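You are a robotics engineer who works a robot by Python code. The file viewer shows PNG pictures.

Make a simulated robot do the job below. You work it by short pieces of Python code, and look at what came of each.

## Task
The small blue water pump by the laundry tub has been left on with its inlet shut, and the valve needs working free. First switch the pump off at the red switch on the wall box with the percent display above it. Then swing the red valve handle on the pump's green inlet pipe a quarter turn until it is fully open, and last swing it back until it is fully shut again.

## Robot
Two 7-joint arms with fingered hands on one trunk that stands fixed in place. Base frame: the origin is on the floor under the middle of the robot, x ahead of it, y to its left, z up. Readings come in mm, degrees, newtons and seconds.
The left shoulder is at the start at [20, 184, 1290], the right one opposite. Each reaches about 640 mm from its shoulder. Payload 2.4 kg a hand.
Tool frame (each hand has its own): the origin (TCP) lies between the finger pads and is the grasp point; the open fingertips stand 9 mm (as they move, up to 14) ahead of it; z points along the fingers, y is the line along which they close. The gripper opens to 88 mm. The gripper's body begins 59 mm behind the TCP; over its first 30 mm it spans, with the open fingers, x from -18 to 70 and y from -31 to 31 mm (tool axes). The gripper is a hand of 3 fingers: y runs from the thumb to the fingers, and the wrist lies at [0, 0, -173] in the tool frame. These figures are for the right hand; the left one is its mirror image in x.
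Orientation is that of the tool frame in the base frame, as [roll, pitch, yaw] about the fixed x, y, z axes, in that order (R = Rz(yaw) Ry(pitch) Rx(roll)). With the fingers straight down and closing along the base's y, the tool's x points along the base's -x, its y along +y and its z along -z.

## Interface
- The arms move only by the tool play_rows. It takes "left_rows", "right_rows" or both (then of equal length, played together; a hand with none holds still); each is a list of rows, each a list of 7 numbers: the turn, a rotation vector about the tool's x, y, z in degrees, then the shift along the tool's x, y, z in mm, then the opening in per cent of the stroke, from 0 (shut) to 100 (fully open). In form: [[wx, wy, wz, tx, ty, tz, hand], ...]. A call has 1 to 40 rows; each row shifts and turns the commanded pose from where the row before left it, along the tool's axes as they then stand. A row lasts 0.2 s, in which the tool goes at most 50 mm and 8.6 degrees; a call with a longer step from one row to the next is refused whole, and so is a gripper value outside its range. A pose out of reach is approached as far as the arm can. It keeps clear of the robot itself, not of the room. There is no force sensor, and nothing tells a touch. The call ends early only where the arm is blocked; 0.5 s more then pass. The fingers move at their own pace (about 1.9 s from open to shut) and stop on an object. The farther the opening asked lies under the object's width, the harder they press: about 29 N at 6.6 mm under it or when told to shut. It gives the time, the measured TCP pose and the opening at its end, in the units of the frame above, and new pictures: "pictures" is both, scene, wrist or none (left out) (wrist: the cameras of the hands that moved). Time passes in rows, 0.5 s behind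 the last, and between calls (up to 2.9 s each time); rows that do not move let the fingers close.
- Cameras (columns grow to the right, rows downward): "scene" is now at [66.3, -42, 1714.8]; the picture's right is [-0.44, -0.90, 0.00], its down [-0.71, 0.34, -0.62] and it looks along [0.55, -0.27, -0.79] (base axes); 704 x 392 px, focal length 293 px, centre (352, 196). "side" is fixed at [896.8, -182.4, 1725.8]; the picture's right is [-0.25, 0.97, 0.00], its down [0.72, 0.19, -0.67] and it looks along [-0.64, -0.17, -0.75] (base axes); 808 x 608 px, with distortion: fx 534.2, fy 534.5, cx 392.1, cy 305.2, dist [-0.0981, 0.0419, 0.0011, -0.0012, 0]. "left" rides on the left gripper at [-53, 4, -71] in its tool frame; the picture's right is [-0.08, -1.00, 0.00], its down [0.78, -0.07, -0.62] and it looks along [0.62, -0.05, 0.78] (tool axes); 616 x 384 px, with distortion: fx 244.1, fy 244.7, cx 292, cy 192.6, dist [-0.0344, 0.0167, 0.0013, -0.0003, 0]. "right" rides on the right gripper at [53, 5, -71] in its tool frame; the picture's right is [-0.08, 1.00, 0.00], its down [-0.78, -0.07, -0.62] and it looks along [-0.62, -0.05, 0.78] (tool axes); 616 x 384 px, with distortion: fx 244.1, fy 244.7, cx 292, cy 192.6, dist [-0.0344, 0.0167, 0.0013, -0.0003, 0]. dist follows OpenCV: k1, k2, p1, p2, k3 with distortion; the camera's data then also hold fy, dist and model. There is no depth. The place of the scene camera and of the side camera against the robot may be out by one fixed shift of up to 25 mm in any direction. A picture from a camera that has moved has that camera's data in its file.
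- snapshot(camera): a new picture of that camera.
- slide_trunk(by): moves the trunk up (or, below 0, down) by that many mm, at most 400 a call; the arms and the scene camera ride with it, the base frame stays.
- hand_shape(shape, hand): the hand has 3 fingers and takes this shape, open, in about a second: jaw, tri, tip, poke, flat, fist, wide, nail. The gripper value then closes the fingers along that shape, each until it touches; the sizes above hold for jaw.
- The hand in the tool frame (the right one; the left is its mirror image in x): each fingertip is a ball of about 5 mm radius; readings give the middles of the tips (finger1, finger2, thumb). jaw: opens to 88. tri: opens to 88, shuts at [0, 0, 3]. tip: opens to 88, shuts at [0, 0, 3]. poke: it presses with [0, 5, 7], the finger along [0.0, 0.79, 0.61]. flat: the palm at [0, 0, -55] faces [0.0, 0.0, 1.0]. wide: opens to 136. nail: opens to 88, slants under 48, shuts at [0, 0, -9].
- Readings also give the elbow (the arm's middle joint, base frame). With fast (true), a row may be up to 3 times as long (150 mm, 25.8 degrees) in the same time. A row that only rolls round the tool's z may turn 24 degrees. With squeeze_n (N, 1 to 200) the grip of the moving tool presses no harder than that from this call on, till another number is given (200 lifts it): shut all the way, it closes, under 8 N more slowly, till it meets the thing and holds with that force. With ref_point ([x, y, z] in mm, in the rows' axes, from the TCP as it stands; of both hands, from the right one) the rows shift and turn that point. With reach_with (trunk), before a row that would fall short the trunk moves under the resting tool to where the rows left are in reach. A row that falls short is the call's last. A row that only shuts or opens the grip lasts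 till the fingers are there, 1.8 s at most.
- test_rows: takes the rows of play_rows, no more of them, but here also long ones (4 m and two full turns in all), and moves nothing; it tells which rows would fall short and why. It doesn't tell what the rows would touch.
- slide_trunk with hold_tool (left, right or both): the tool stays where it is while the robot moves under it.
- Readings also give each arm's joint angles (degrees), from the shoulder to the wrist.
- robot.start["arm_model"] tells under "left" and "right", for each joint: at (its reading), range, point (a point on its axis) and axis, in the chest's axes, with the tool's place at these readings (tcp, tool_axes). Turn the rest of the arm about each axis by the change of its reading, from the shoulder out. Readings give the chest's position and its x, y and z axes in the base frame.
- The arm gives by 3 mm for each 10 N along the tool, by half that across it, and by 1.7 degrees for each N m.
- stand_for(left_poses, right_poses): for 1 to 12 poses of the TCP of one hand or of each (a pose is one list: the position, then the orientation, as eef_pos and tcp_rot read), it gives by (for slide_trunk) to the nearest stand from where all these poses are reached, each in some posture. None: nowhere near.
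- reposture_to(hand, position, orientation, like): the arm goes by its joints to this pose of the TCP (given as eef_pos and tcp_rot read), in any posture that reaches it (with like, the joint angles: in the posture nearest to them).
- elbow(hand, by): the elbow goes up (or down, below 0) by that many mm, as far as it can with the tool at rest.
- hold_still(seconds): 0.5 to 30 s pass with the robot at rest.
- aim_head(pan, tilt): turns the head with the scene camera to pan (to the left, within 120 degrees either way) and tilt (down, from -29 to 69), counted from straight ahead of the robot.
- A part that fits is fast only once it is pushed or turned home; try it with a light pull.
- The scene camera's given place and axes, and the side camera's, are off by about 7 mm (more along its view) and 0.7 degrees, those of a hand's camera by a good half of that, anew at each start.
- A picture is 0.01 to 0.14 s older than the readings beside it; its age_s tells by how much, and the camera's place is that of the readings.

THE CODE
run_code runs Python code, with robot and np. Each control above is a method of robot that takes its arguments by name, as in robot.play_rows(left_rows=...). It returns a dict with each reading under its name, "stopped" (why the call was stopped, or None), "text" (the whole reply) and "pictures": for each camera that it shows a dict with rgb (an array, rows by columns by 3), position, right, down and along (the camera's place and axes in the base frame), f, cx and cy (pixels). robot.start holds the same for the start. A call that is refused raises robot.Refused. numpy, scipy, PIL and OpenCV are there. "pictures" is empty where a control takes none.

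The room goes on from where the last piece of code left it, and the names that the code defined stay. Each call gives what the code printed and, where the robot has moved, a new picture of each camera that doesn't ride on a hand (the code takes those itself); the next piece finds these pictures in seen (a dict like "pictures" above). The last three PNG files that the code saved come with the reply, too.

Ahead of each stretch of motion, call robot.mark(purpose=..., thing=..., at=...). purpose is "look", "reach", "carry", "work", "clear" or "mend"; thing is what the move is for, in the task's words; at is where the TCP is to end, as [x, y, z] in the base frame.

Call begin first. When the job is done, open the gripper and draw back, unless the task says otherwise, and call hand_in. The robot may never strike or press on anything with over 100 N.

Request:
begin()

```text
The code runs in /workdir/runs/start0.
t: 0.0
left_eef_pos: [320.5, -57.6, 1371.1]
left_tcp_rot: [-179.9, 0.2, 179.9]
left_finger_gap: 87.9
left_shape: jaw
left_fingertips: [[-8.3, 49.8, 3.2], [7.9, 48.8, 2.3], [-0.8, -50.3, 2.6]]
left_joint angles: [134.2, -21.9, 71.1, 21.4, 138.9, 115.2, -42.4]
left_elbow: [177.2, 71.7, 1434.1]
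right_eef_pos: [108.9, -451.8, 1334.5]
right_tcp_rot: [180.0, 0.0, -180.0]
right_finger_gap: 88.0
right_shape: jaw
right_fingertips: [[8.3, 48.7, 2.9], [-7.8, 49.6, 4.2], [0.0, -49.8, 2.9]]
right_joint angles: [140.3, 7.1, -106.6, 92.5, -140.2, 93.3, -18.8]
right_elbow: [165.6, -239.7, 1476.1]
trunk travel left (down, up): [-504.0, 326.0]
chest position: [1.0, 0.1, 1289.9]
chest axes: [[1.0, -0.0002, -0.0002], [0.0002, 1.0, 0.0002], [0.0002, -0.0002, 1.0]]
head pan, tilt: [-25.9, 52.0]
at 0 s; pictures: scene, side
```

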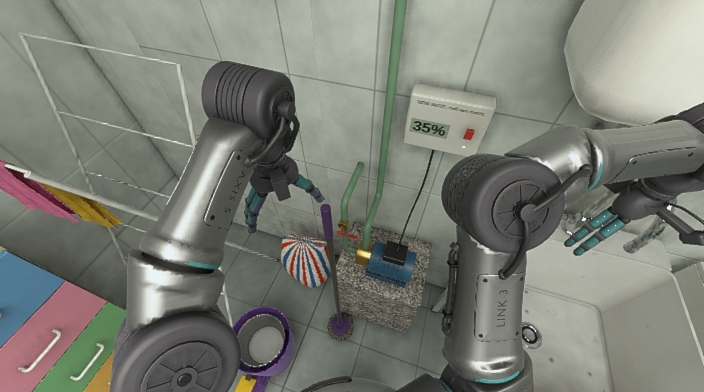

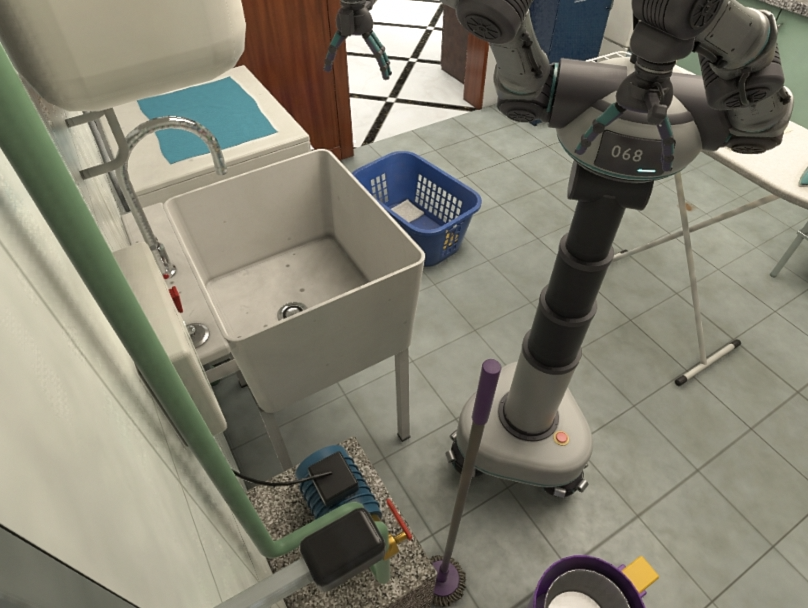

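```python
import numpy as np, cv2, json
from PIL import Image
print(robot.start.keys())
P=robot.start['pictures']
for k,v in P.items():
    print(k,{a:(b if a!='rgb' else b.shape) for a,b in v.items()})
print(robot.start['arm_model'])
def crop(img,x0,y0,x1,y1,s,name):
    im=Image.fromarray(img[y0:y1,x0:x1]).resize(((x1-x0)*s,(y1-y0)*s),Image.BICUBIC)
    im.save(name)
crop(P['scene']['rgb'],290,60,520,350,4,'a.png')
crop(P['side']['rgb'],240,410,480,608,5,'b.png')
crop(P['side']['rgb'],90,210,290,450,4,'c.png')
```

```text
dict_keys(['stopped', 'text', 't', 'left_eef_pos', 'left_tcp_rot', 'left_finger_gap', 'left_shape', 'left_fingertips', 'left_joint angles', 'left_elbow', 'right_eef_pos', 'right_tcp_rot', 'right_finger_gap', 'right_shape', 'right_fingertips', 'right_joint angles', 'right_elbow', 'trunk travel left (down, up)', 'chest position', 'chest axes', 'head pan, tilt', 'pictures', 'arm_model'])
scene {'position': array([  66.3,  -42. , 1714.8]), 'right': array([-0.4366, -0.8996,  0.    ]), 'down': array([-0.7088,  0.3441, -0.6158]), 'along': array([ 0.554 , -0.2688, -0.7879]), 'f': 293.2, 'cx': 352.0, 'cy': 196.0, 'age_s': 0.031, 'rgb': (392, 704, 3)}
right {'position': array([  56.5, -446.8, 1406. ]), 'right': array([8.510e-02, 9.964e-01, 7.000e-04]), 'down': array([ 0.7814, -0.0672,  0.6205]), 'along': array([ 0.6183, -0.0523, -0.7842]), 'f': 244.1, 'cx': 292.0, 'cy': 192.6, 'fy': 244.7, 'dist': array([-0.0344,  0.0167,  0.0013, -0.0003,  0.    ]), 'model': 'radial', 'age_s': 0.015, 'rgb': (384, 616, 3)}
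left {'position': array([ 375. ,  -53.3, 1443.4]), 'right': array([ 0.0851, -0.9964,  0.0019]), 'down': array([-0.7823, -0.0655,  0.6194]), 'along': array([-0.6171, -0.0541, -0.7851]), 'f': 244.1, 'cx': 292.0, 'cy': 192.6, 'fy': 244.7, 'dist': array([-0.0344,  0.0167,  0.0013, -0.0003,  0.    ]), 'model': 'radial', 'age_s': 0.039, 'rgb': (384, 616, 3)}
side {'position': array([ 896.8, -182.4, 1725.8]), 'right': array([-0.2536,  0.9673,  0.    ]), 'down': array([ 0.7219,  0.1893, -0.6656]), 'along': array([-0.6438, -0.1688, -0.7463]), 'f': 534.2, 'cx': 392.1, 'cy': 305.2, 'fy': 534.5, 'dist': array([-0.0981,  0.0419,  0.0011, -0.0012,  0.    ]), 'model': 'radial', 'age_s': 0.082, 'rgb': (608, 808, 3)}
{'left': {'at': [134.17, -21.95, 71.07, 21.38, 138.89, 115.16, -42.38], 'range': [[-66.0, 170.0], [-23.0, 147.0], [-147.0, 147.0], [2.0, 144.0], [-164.0, 164.0], [-115.0, 115.0], [-172.0, 172.0]], 'point': [[19.7, 123.4, 0.2], [19.7, 184.5, 0.2], [67.5, 157.7, 46.6], [178.1, 72.2, 142.3], [228.2, 42.8, 190.3], [319.7, -57.5, 254.5], [319.8, -57.5, 199.5]], 'axis': [[0.0, -1.0, 0.0002], [-0.6969, 0.0001, 0.7172], [-0.6652, 0.3737, -0.6464], [0.7462, 0.3008, -0.594], [-0.6094, 0.6679, -0.4273], [0.7385, 0.6743, 0.0007], [-0.0021, 0.0013, 1.0]], 'slides': [False, False, False, False, False, False, False], 'tcp': [320.1, -57.7, 81.4], 'tool_axes': [[-1.0, -0.0002, -0.0021], [-0.0002, 1.0, -0.0013], [0.0021, -0.0013, -1.0]]}, 'right': {'at': [140.34, 7.07, -106.55, 92.53, -140.22, 93.28, -18.84], 'range': [[-66.0, 170.0], [-23.0, 147.0], [-147.0, 147.0], [2.0, 144.0], [-164.0, 164.0], [-115.0, 115.0], [-172.0, 172.0]], 'point': [[19.7, -123.0, 0.3], [19.7, -184.1, 0.3], [65.2, -192.9, 55.1], [163.5, -238.5, 185.4], [156.9, -309.5, 209.6], [108.5, -451.4, 218.2], [108.5, -451.4, 163.2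]], 'axis': [[0.0, -1.0, 0.0002], [0.77, -0.0001, -0.638], [0.6332, -0.123, 0.7642], [0.7157, -0.2828, -0.6385], [-0.3223, -0.9449, 0.0572], [0.9464, -0.3229, 0.0003], [0.0003, -0.0002, -1.0]], 'slides': [False, False, False, False, False, False, False], 'tcp': [108.6, -451.4, 45.1], 'tool_axes': [[-1.0, 0.0, -0.0003], [0.0, 1.0, -0.0002], [0.0003, -0.0002, -1.0]]}}
at 0 s; pictures: a.png, b.png, c.png
```

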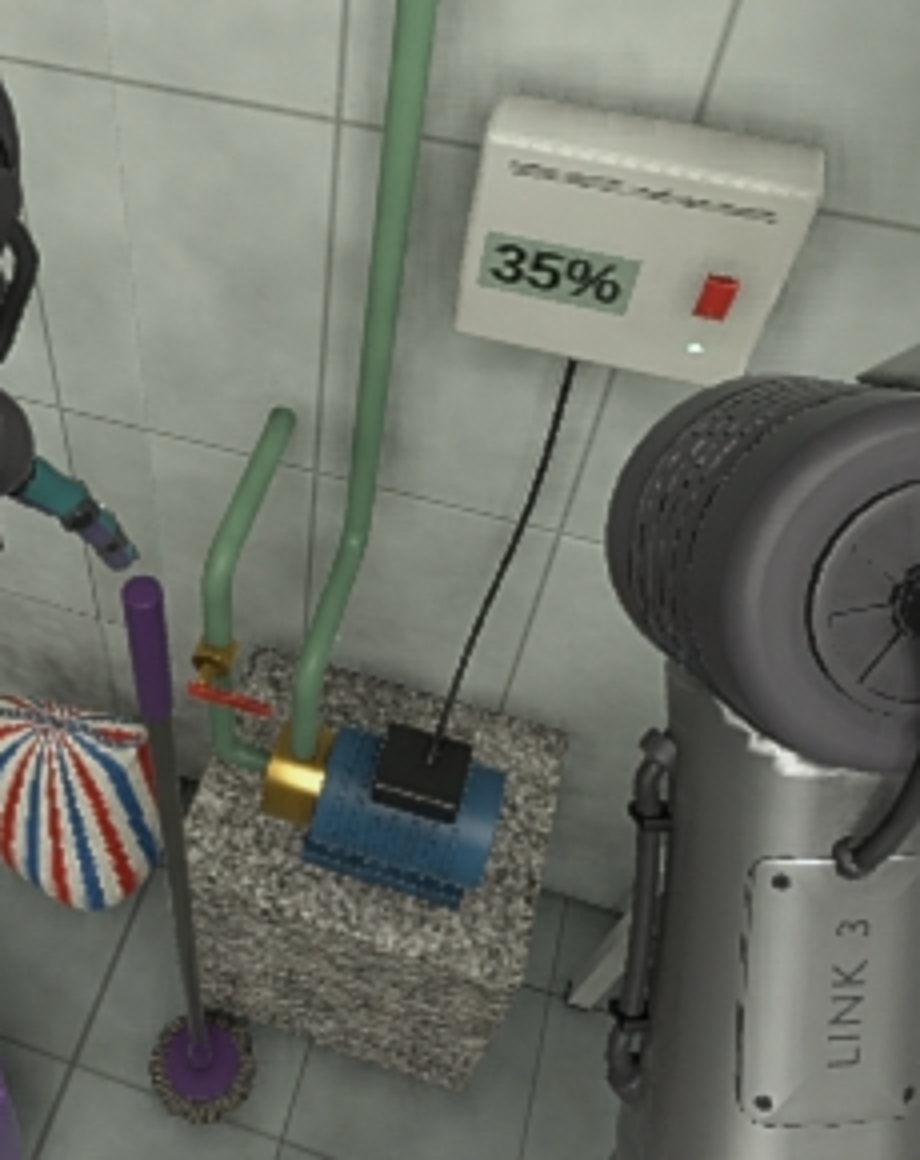

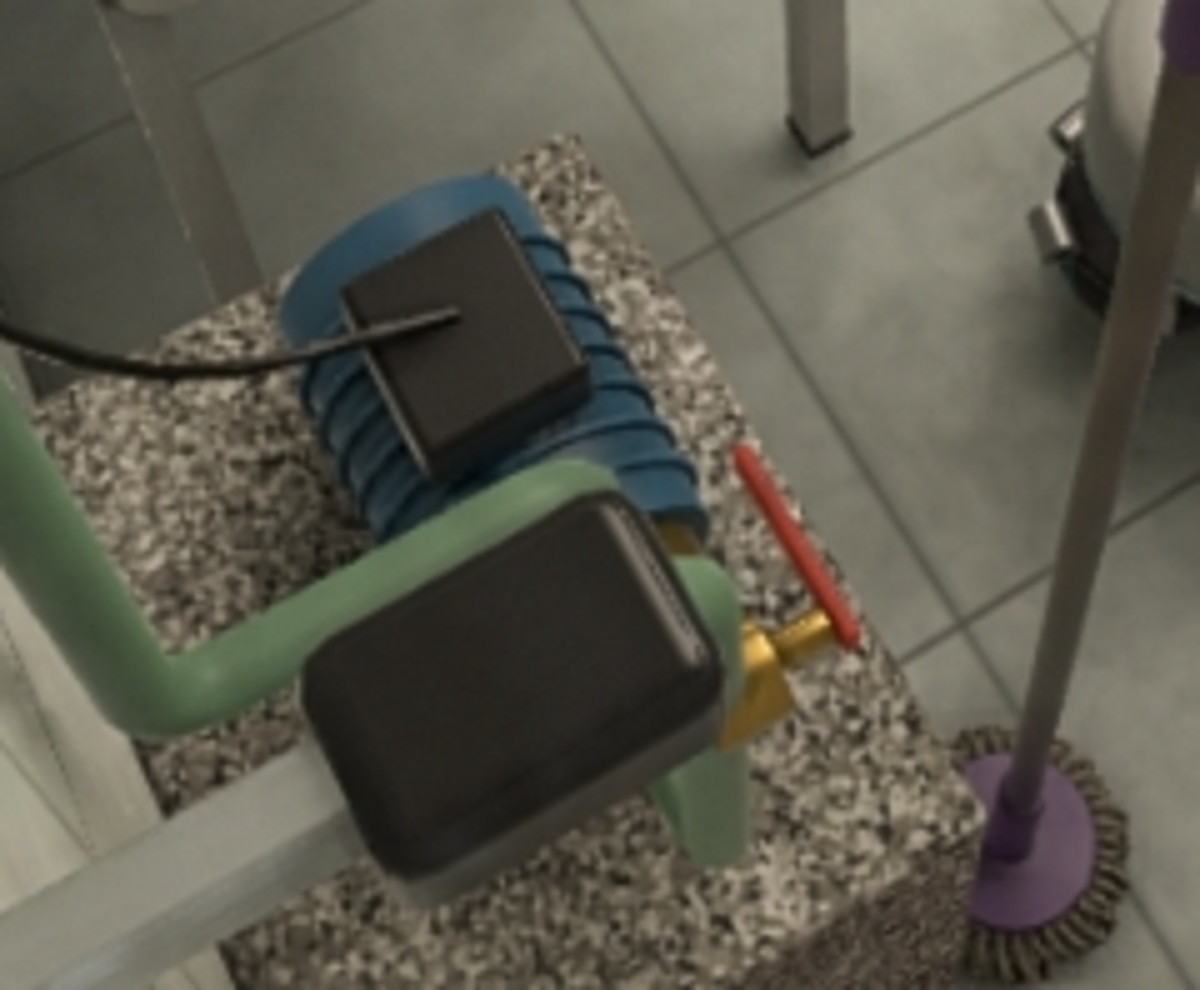

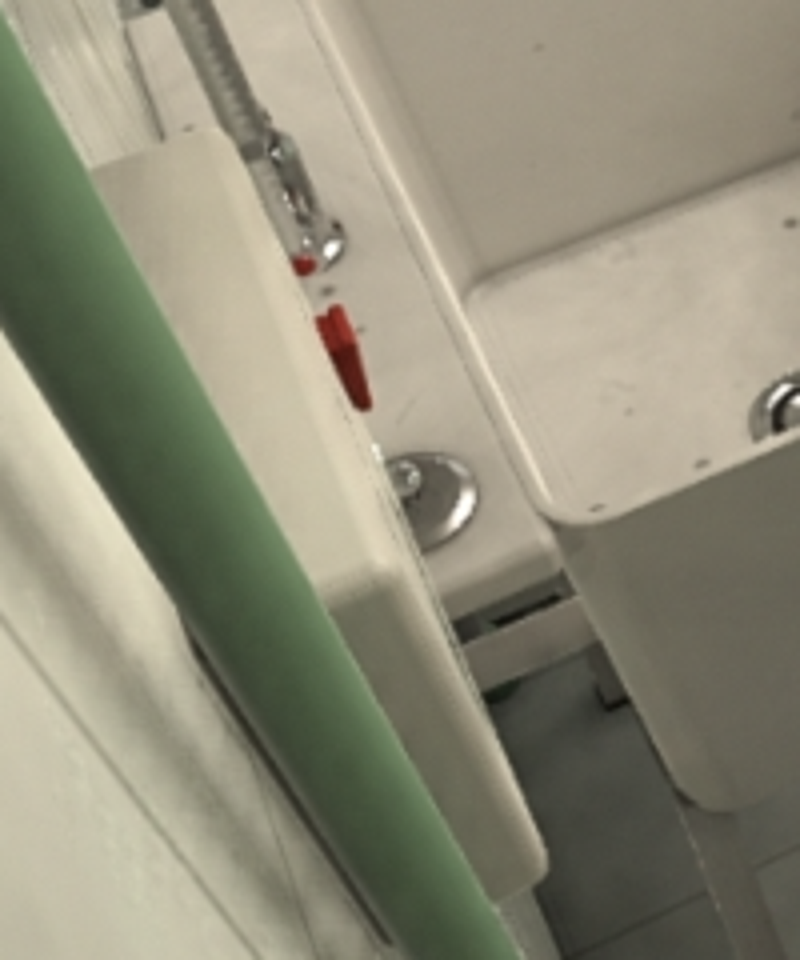

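```python
def ray(c,u,v):
    K=np.array([[c['f'],0,c['cx']],[0,c.get('fy',c['f']),c['cy']],[0,0,1]])
    d=c.get('dist',None)
    p=cv2.undistortPoints(np.array([[[u,v]]],float),K,None if d is None else np.array(d,float))[0,0]
    r=p[0]*np.array(c['right'])+p[1]*np.array(c['down'])+np.array(c['along'])
    return np.array(c['position'],float),r/np.linalg.norm(r)
def tri(*obs):
    A=np.zeros((3,3));b=np.zeros(3);rs=[]
    for c,u,v in obs:
        o,r=ray(c,u,v);M=np.eye(3)-np.outer(r,r);A+=M;b+=M@o;rs.append((o,M))
    p=np.linalg.solve(A,b)
    return p.round(1),[round(float(np.linalg.norm(M@(p-o))),1) for o,M in rs]
def proj(c,p):
    p=np.atleast_2d(np.array(p,float))-c['position']
    q=np.stack([p@c['right'],p@c['down'],p@c['along']],1)
    K=np.array([[c['f'],0,c['cx']],[0,c.get('fy',c['f']),c['cy']],[0,0,1]])
    d=c.get('dist',np.zeros(5))
    return cv2.projectPoints(q,np.zeros(3),np.zeros(3),K,np.array(d,float))[0][:,0]
def onplane(c,u,v,n,p0):
    o,r=ray(c,u,v);n=np.array(n,float);t=((np.array(p0)-o)@n)/(r@n);return o+t*r
S=P['scene'];D=P['side']
sa=lambda x,y:(S,290+x/4-.5,60+y/4-.5)
sb=lambda x,y:(D,240+x/5-.5,410+y/5-.5)
sc=lambda x,y:(D,90+x/4-.5,210+y/4-.5)
print('switch',tri(sa(717,297),sc(348,358)))
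print('led',tri(sa(695,348),sc(377,452)))
print('box TL front',tri(sa(490,132),sc(392,565)))
print('box TR front',tri(sa(822,190),sc(222,130)))
print('box BL front',tri(sa(457,328),sc(547,872)))
print('handle tip',tri(sa(268,711),sb(742,452)))
print('handle root end',tri(sa(190,688),sb(852,640)))
print('mop top',tri(sa(142,590),(D,491,366)))
print('mop base',tri(sa(200,1050),sb(1010,840)))
print('cable in',tri(sa(432,762),sb(458,316)))
print('plinth corner FR',tri(sa(520,985),sb(570,135)))
print('plinth corner FL',tri(sa(178,900),sb(985,815)))
print('pipe bend',tri(sa(355,545),sb(160,700)))
Image.fromarray(P['left']['rgb']).resize((1232,768)).save('a.png')
Image.fromarray(P['right']['rgb']).resize((1232,768)).save('b.png')
Image.fromarray(P['scene']['rgb']).resize((1408,784),Image.BICUBIC).save('c.png')
```

```text
switch (array([ 492.8, -601.7, 1185. ]), [3.3, 3.3])
led (array([ 495.6, -604.3, 1135.6]), [2.6, 2.6])
box TL front (array([ 621.4, -485.2, 1270.3]), [3.1, 3.1])
box TR front (array([ 474.3, -633. , 1270.6]), [5.5, 5.5])
box BL front (array([ 619.8, -484.7, 1101.1]), [4.3, 4.3])
handle tip (array([ 540.7, -286.6,  788.5]), [3.4, 3.4])
handle root end (array([ 594.8, -233.2,  786.3]), [3.8, 3.8])
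mop top (array([ 465.9, -161.4, 1144.2]), [2.3, 2.3])
mop base (array([ 470.5, -158.4,  133. ]), [7.9, 7.9])
cable in (array([ 473.9, -429.5,  683.3]), [7.0, 7.0])
plinth corner FR (array([ 291.9, -448.8,  498.7]), [7.4, 7.4])
plinth corner FL (array([ 546. , -177.5,  445. ]), [7.7, 7.7])
pipe bend (array([ 675.5, -453.8,  784.3]), [1.2, 1.2])
at 0 s; pictures: a.png, b.png, c.png
```

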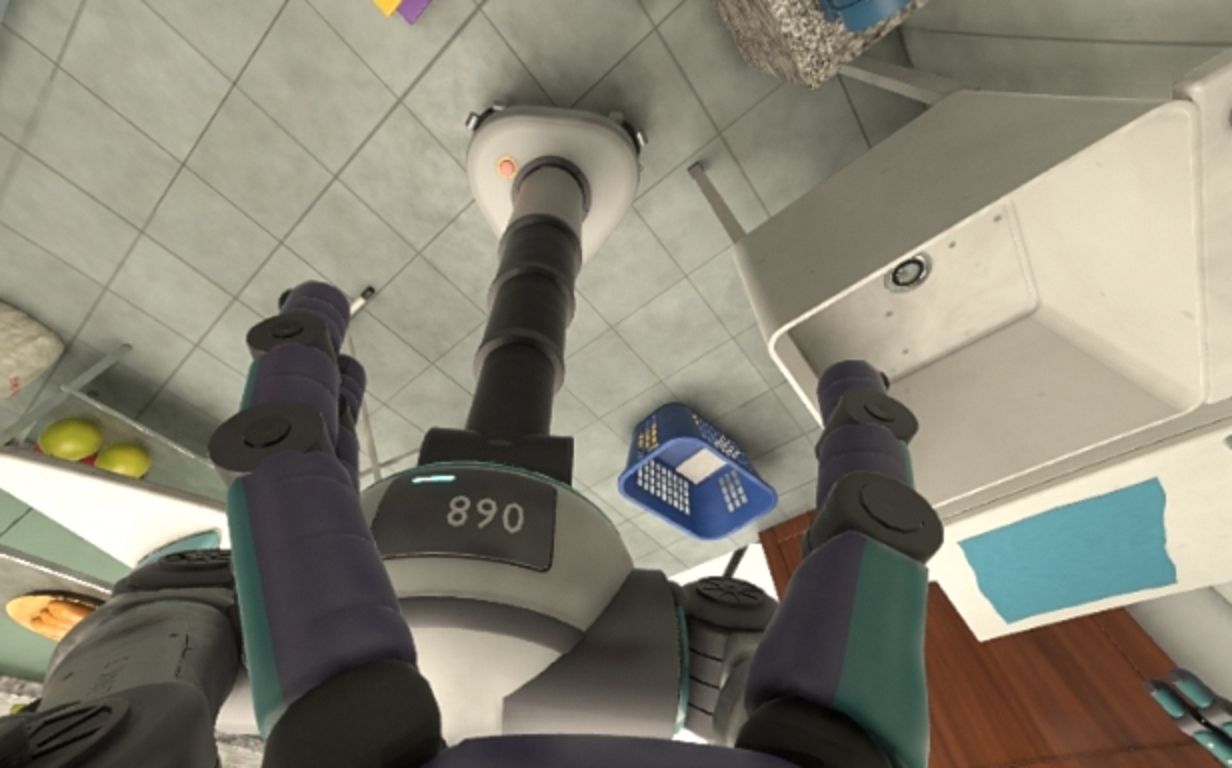

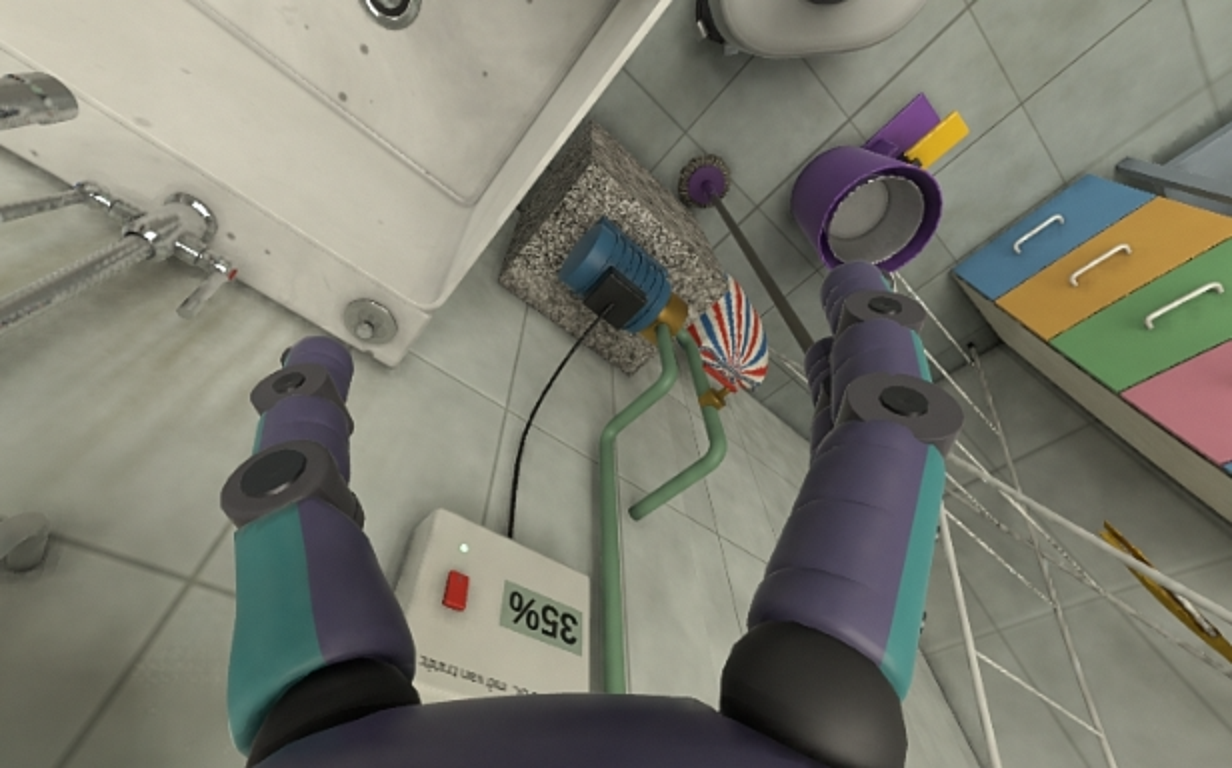

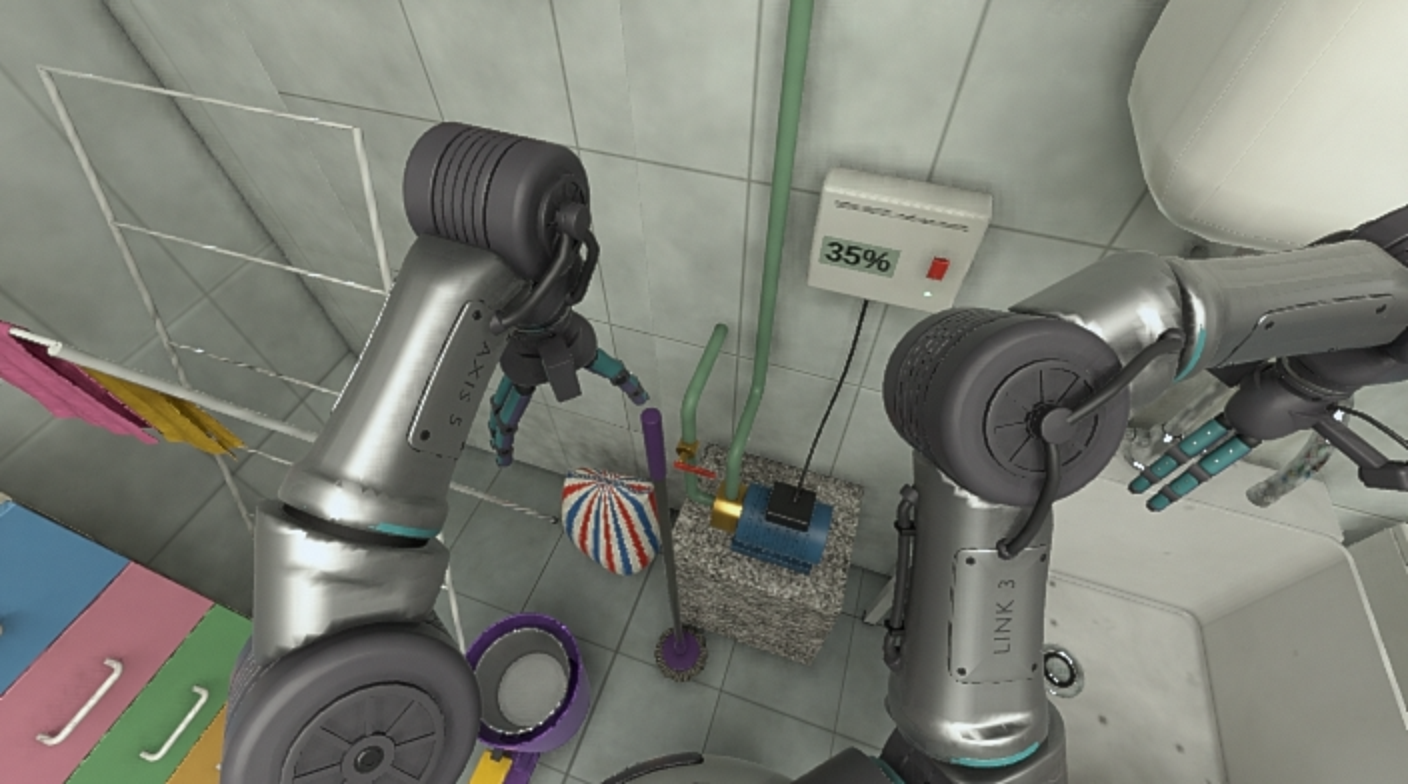

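```python
R0=P['right'];L0=P['left']
crop(R0['rgb'],180,230,330,360,8,'a.png')
crop(R0['rgb'],240,50,420,270,5,'b.png')
crop(S['rgb'],395,75,505,165,10,'c.png')
```

```text
at 0 s; pictures: a.png, b.png, c.png
```

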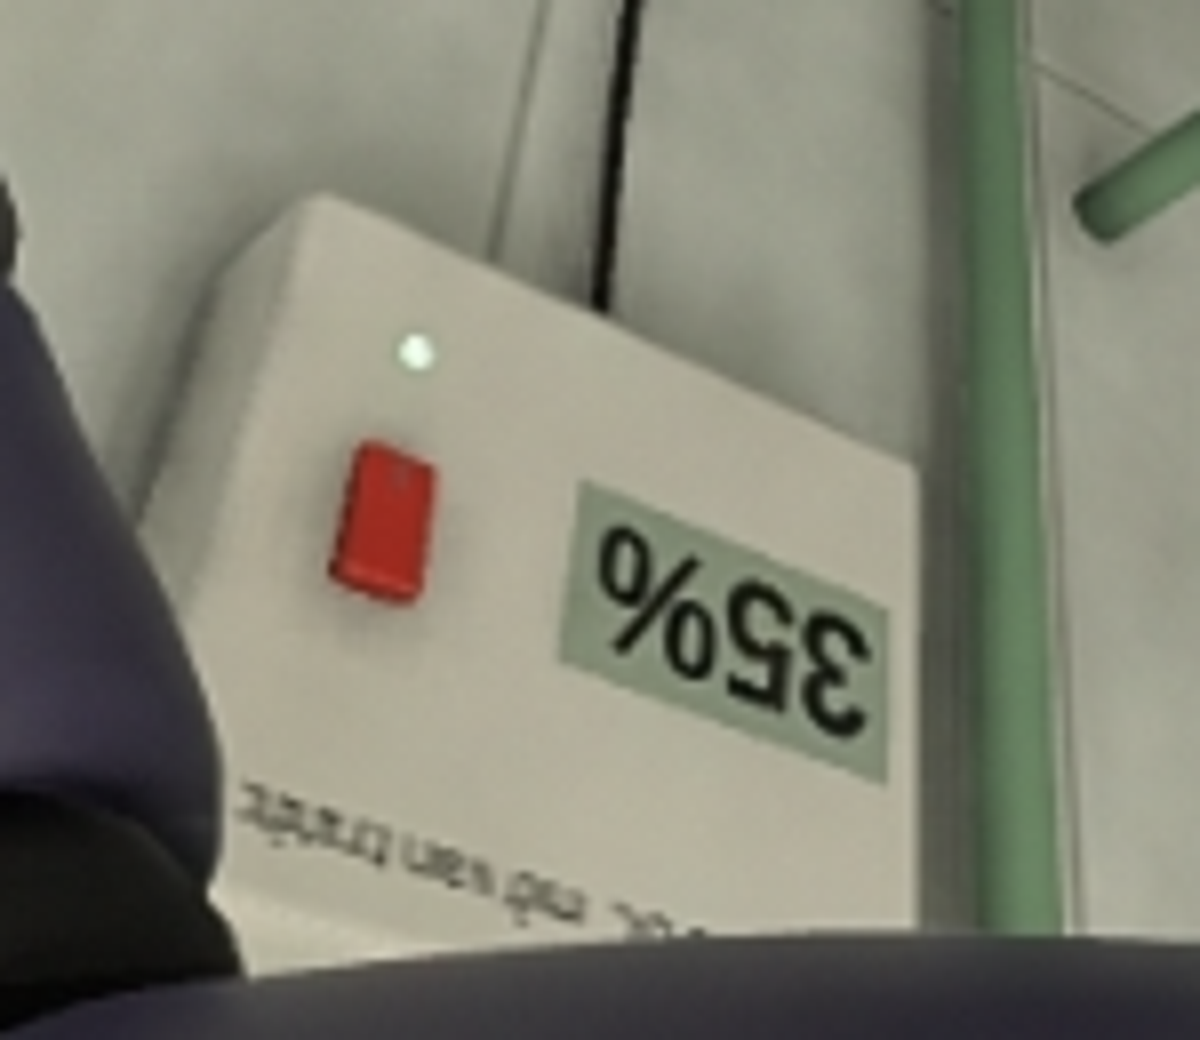

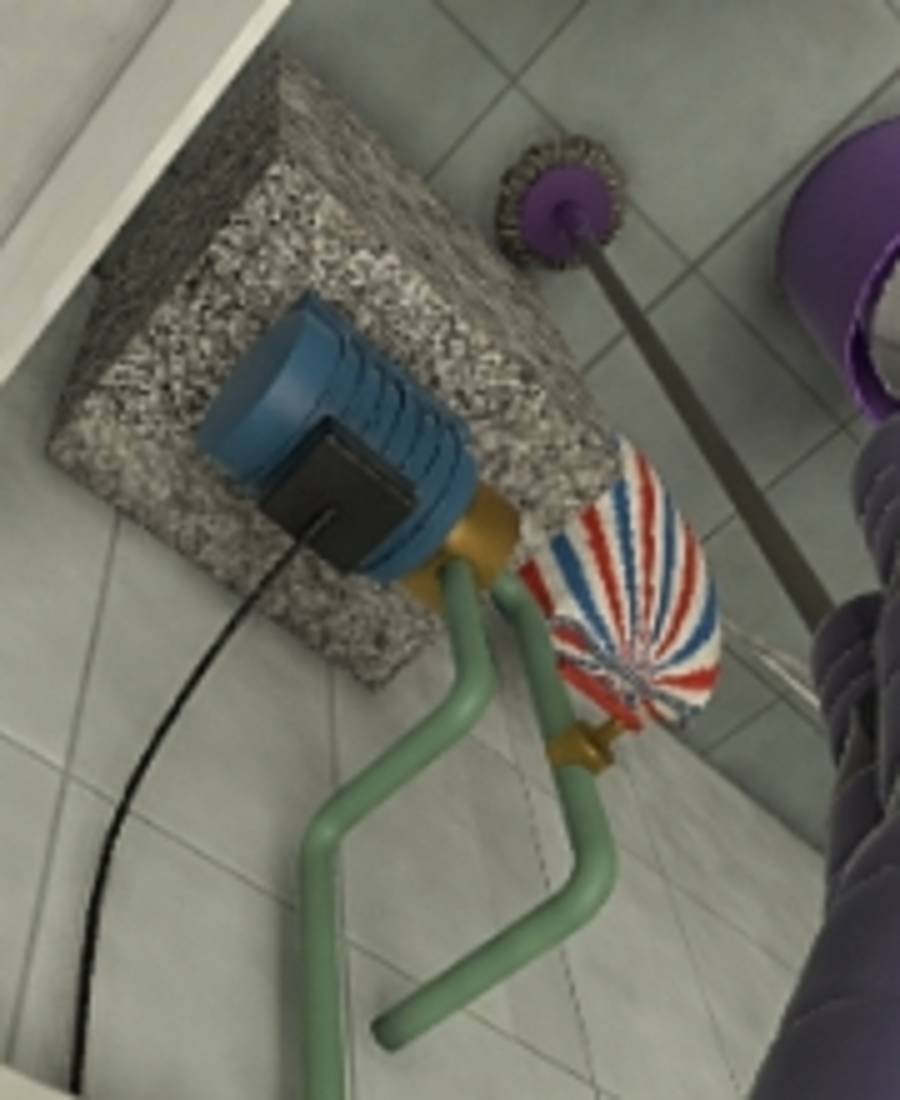

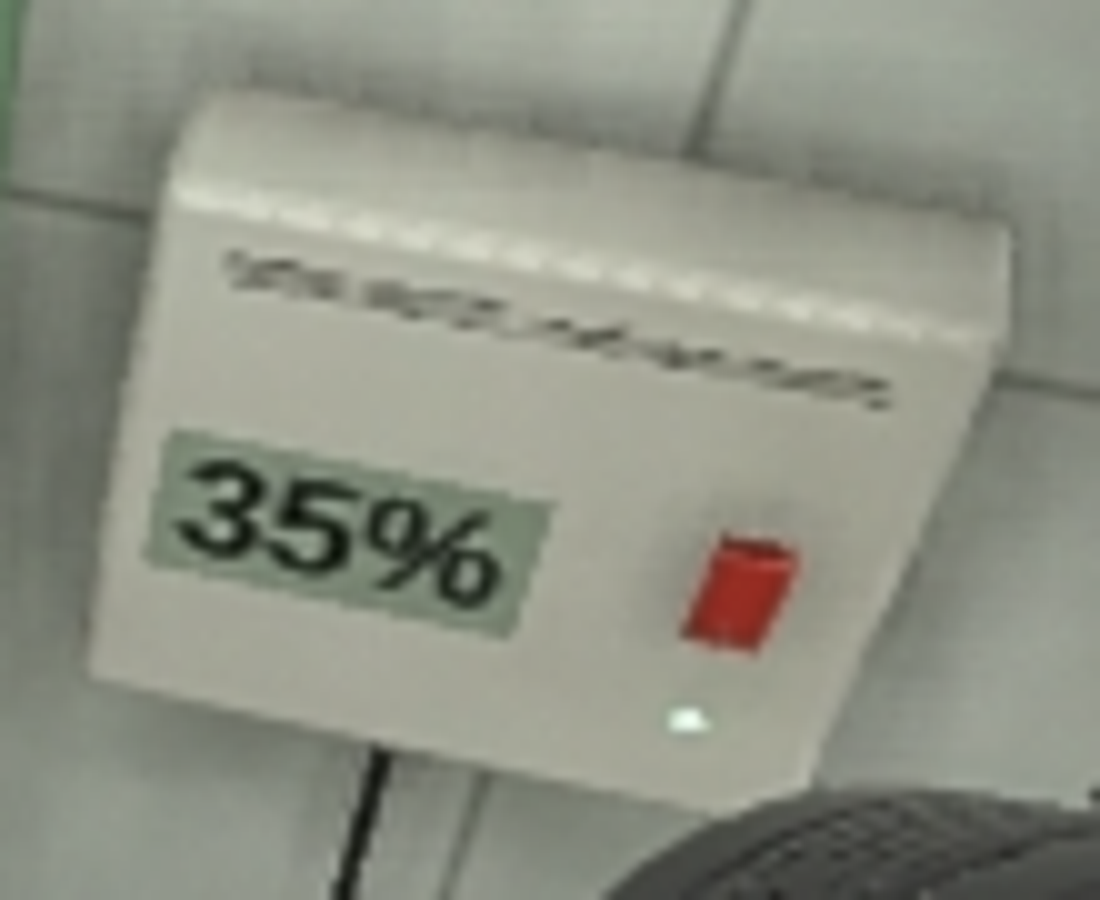

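```python
crop(S['rgb'],315,195,395,275,12,'a.png')
crop(D['rgb'],150,270,210,340,14,'b.png')
crop(D['rgb'],360,485,430,595,10,'c.png')
```

```text
at 0 s; pictures: a.png, b.png, c.png
```

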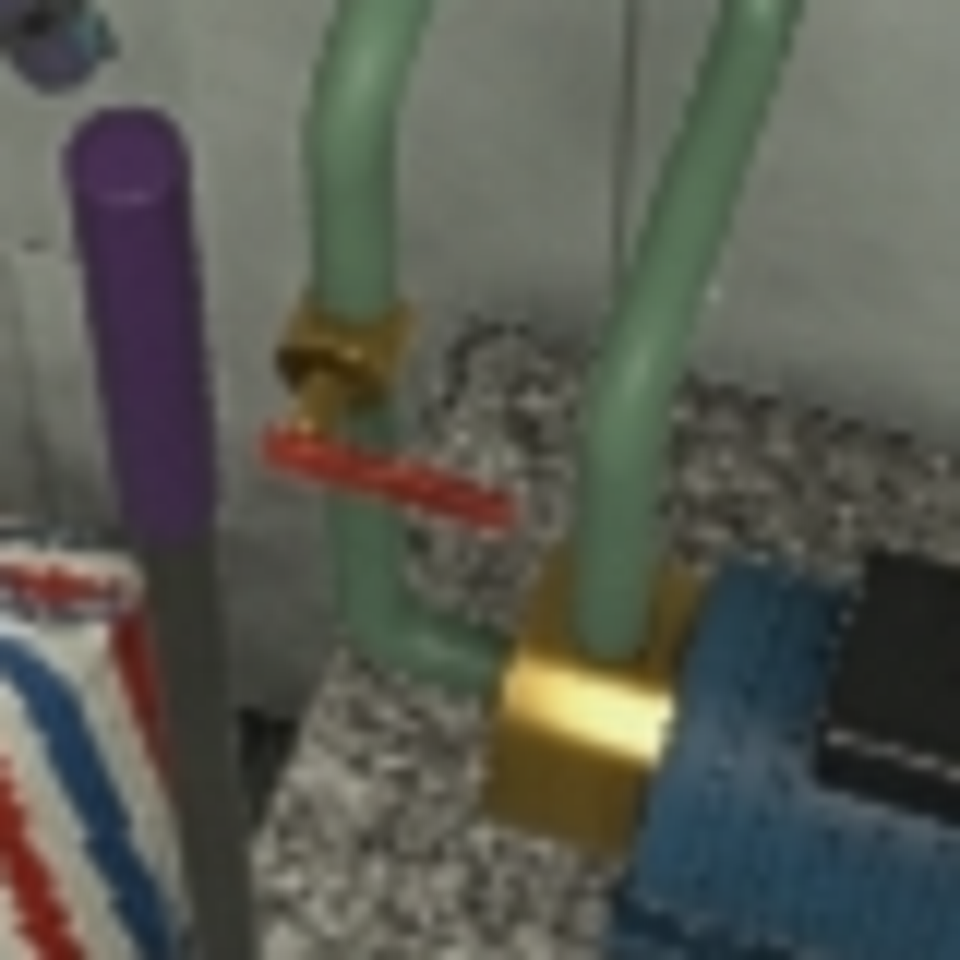

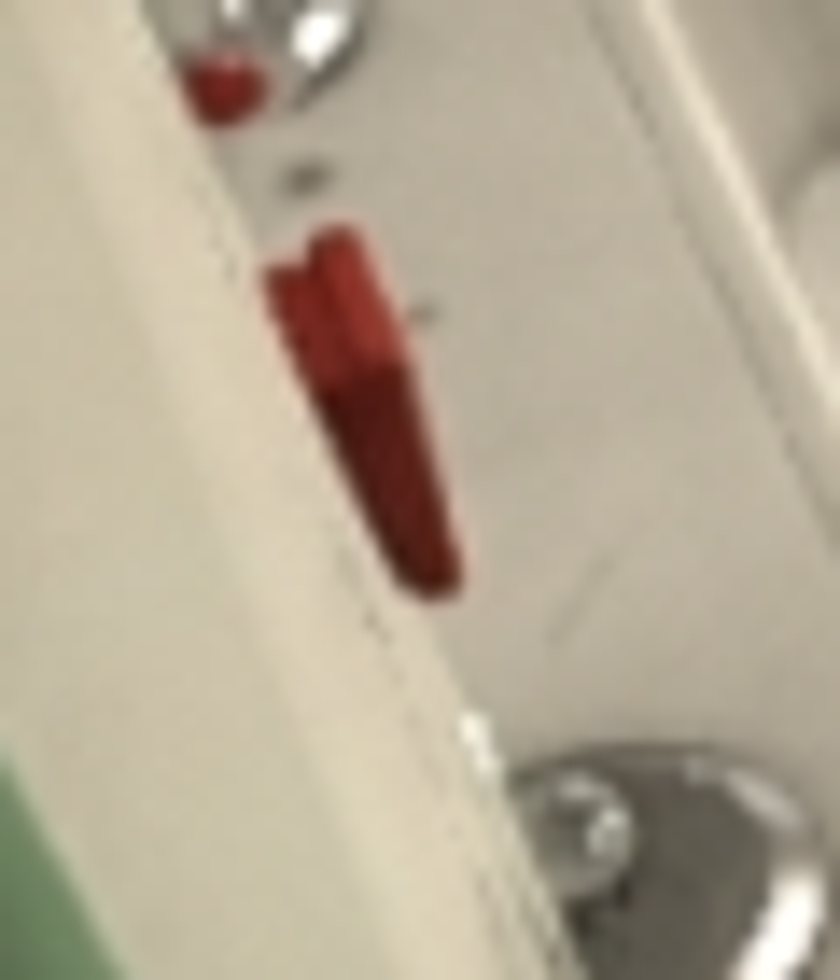

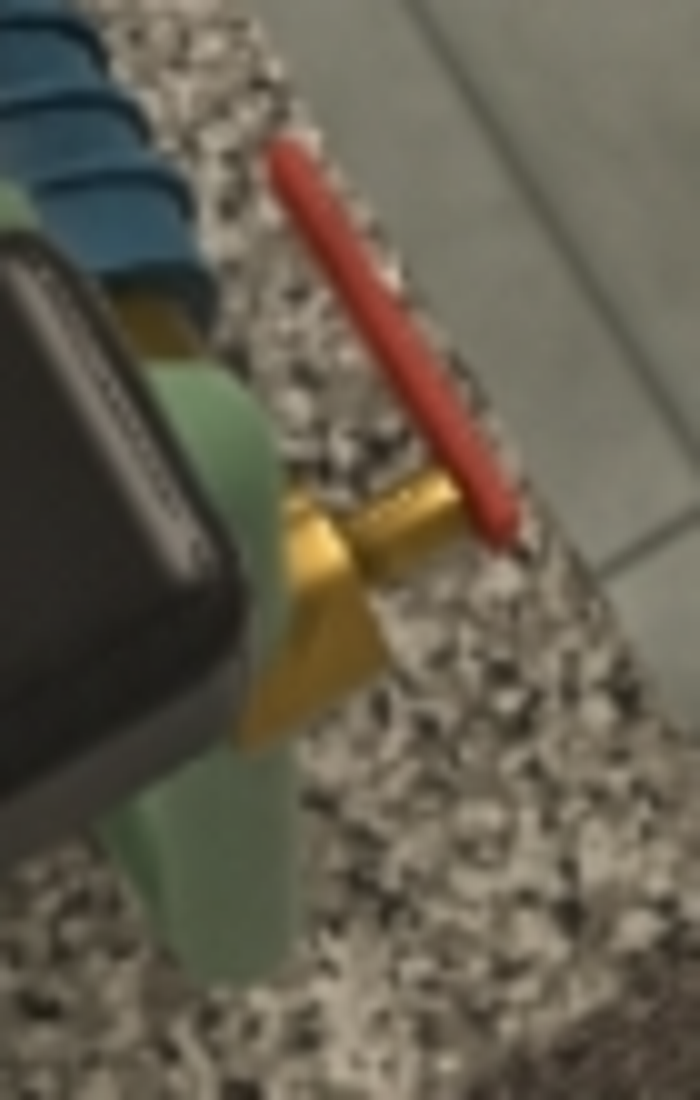

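```python
crop(D['rgb'],300,0,420,100,8,'a.png')
crop(D['rgb'],560,70,700,200,8,'b.png')
im1=Image.fromarray(S['rgb'][160:260,230:350]).resize((720,600),Image.BICUBIC)
im2=Image.fromarray(S['rgb'][180:280,550:670]).resize((720,600),Image.BICUBIC)
im=Image.new('RGB',(1440,600));im.paste(im1,(0,0));im.paste(im2,(720,0));im.save('c.png')
from scipy.spatial.transform import Rotation as Rot
def RR(rpy): return Rot.from_euler('xyz',rpy,degrees=True).as_matrix()
st=robot.start
for h in ('left','right'):
    T=np.array(st[h+'_eef_pos'])+np.array(st[h+'_fingertips'])@RR(st[h+'_tcp_rot']).T
    print(h,T.round(1));print(proj(S,T).round(1));print(proj(D,T).round(1))
```

```text
left [[ 328.9   -7.8 1367.8]
 [ 312.7   -8.8 1368.7]
 [ 321.2 -107.9 1368.6]]
[[247.9 224.1]
 [251.3 232.6]
 [316.7 202.7]]
[[660.9 186.1]
 [659.1 177.6]
 [575.  167.9]]
right [[ 100.6 -403.1 1331.6]
 [ 116.7 -402.2 1330.3]
 [ 108.9 -501.6 1331.6]]
[[569.4 257.3]
 [559.1 248.9]
 [609.8 227.1]]
[[384.8  84.8]
 [382.7  90.1]
 [325.2  80.3]]
at 0 s; pictures: a.png, b.png, c.png
```

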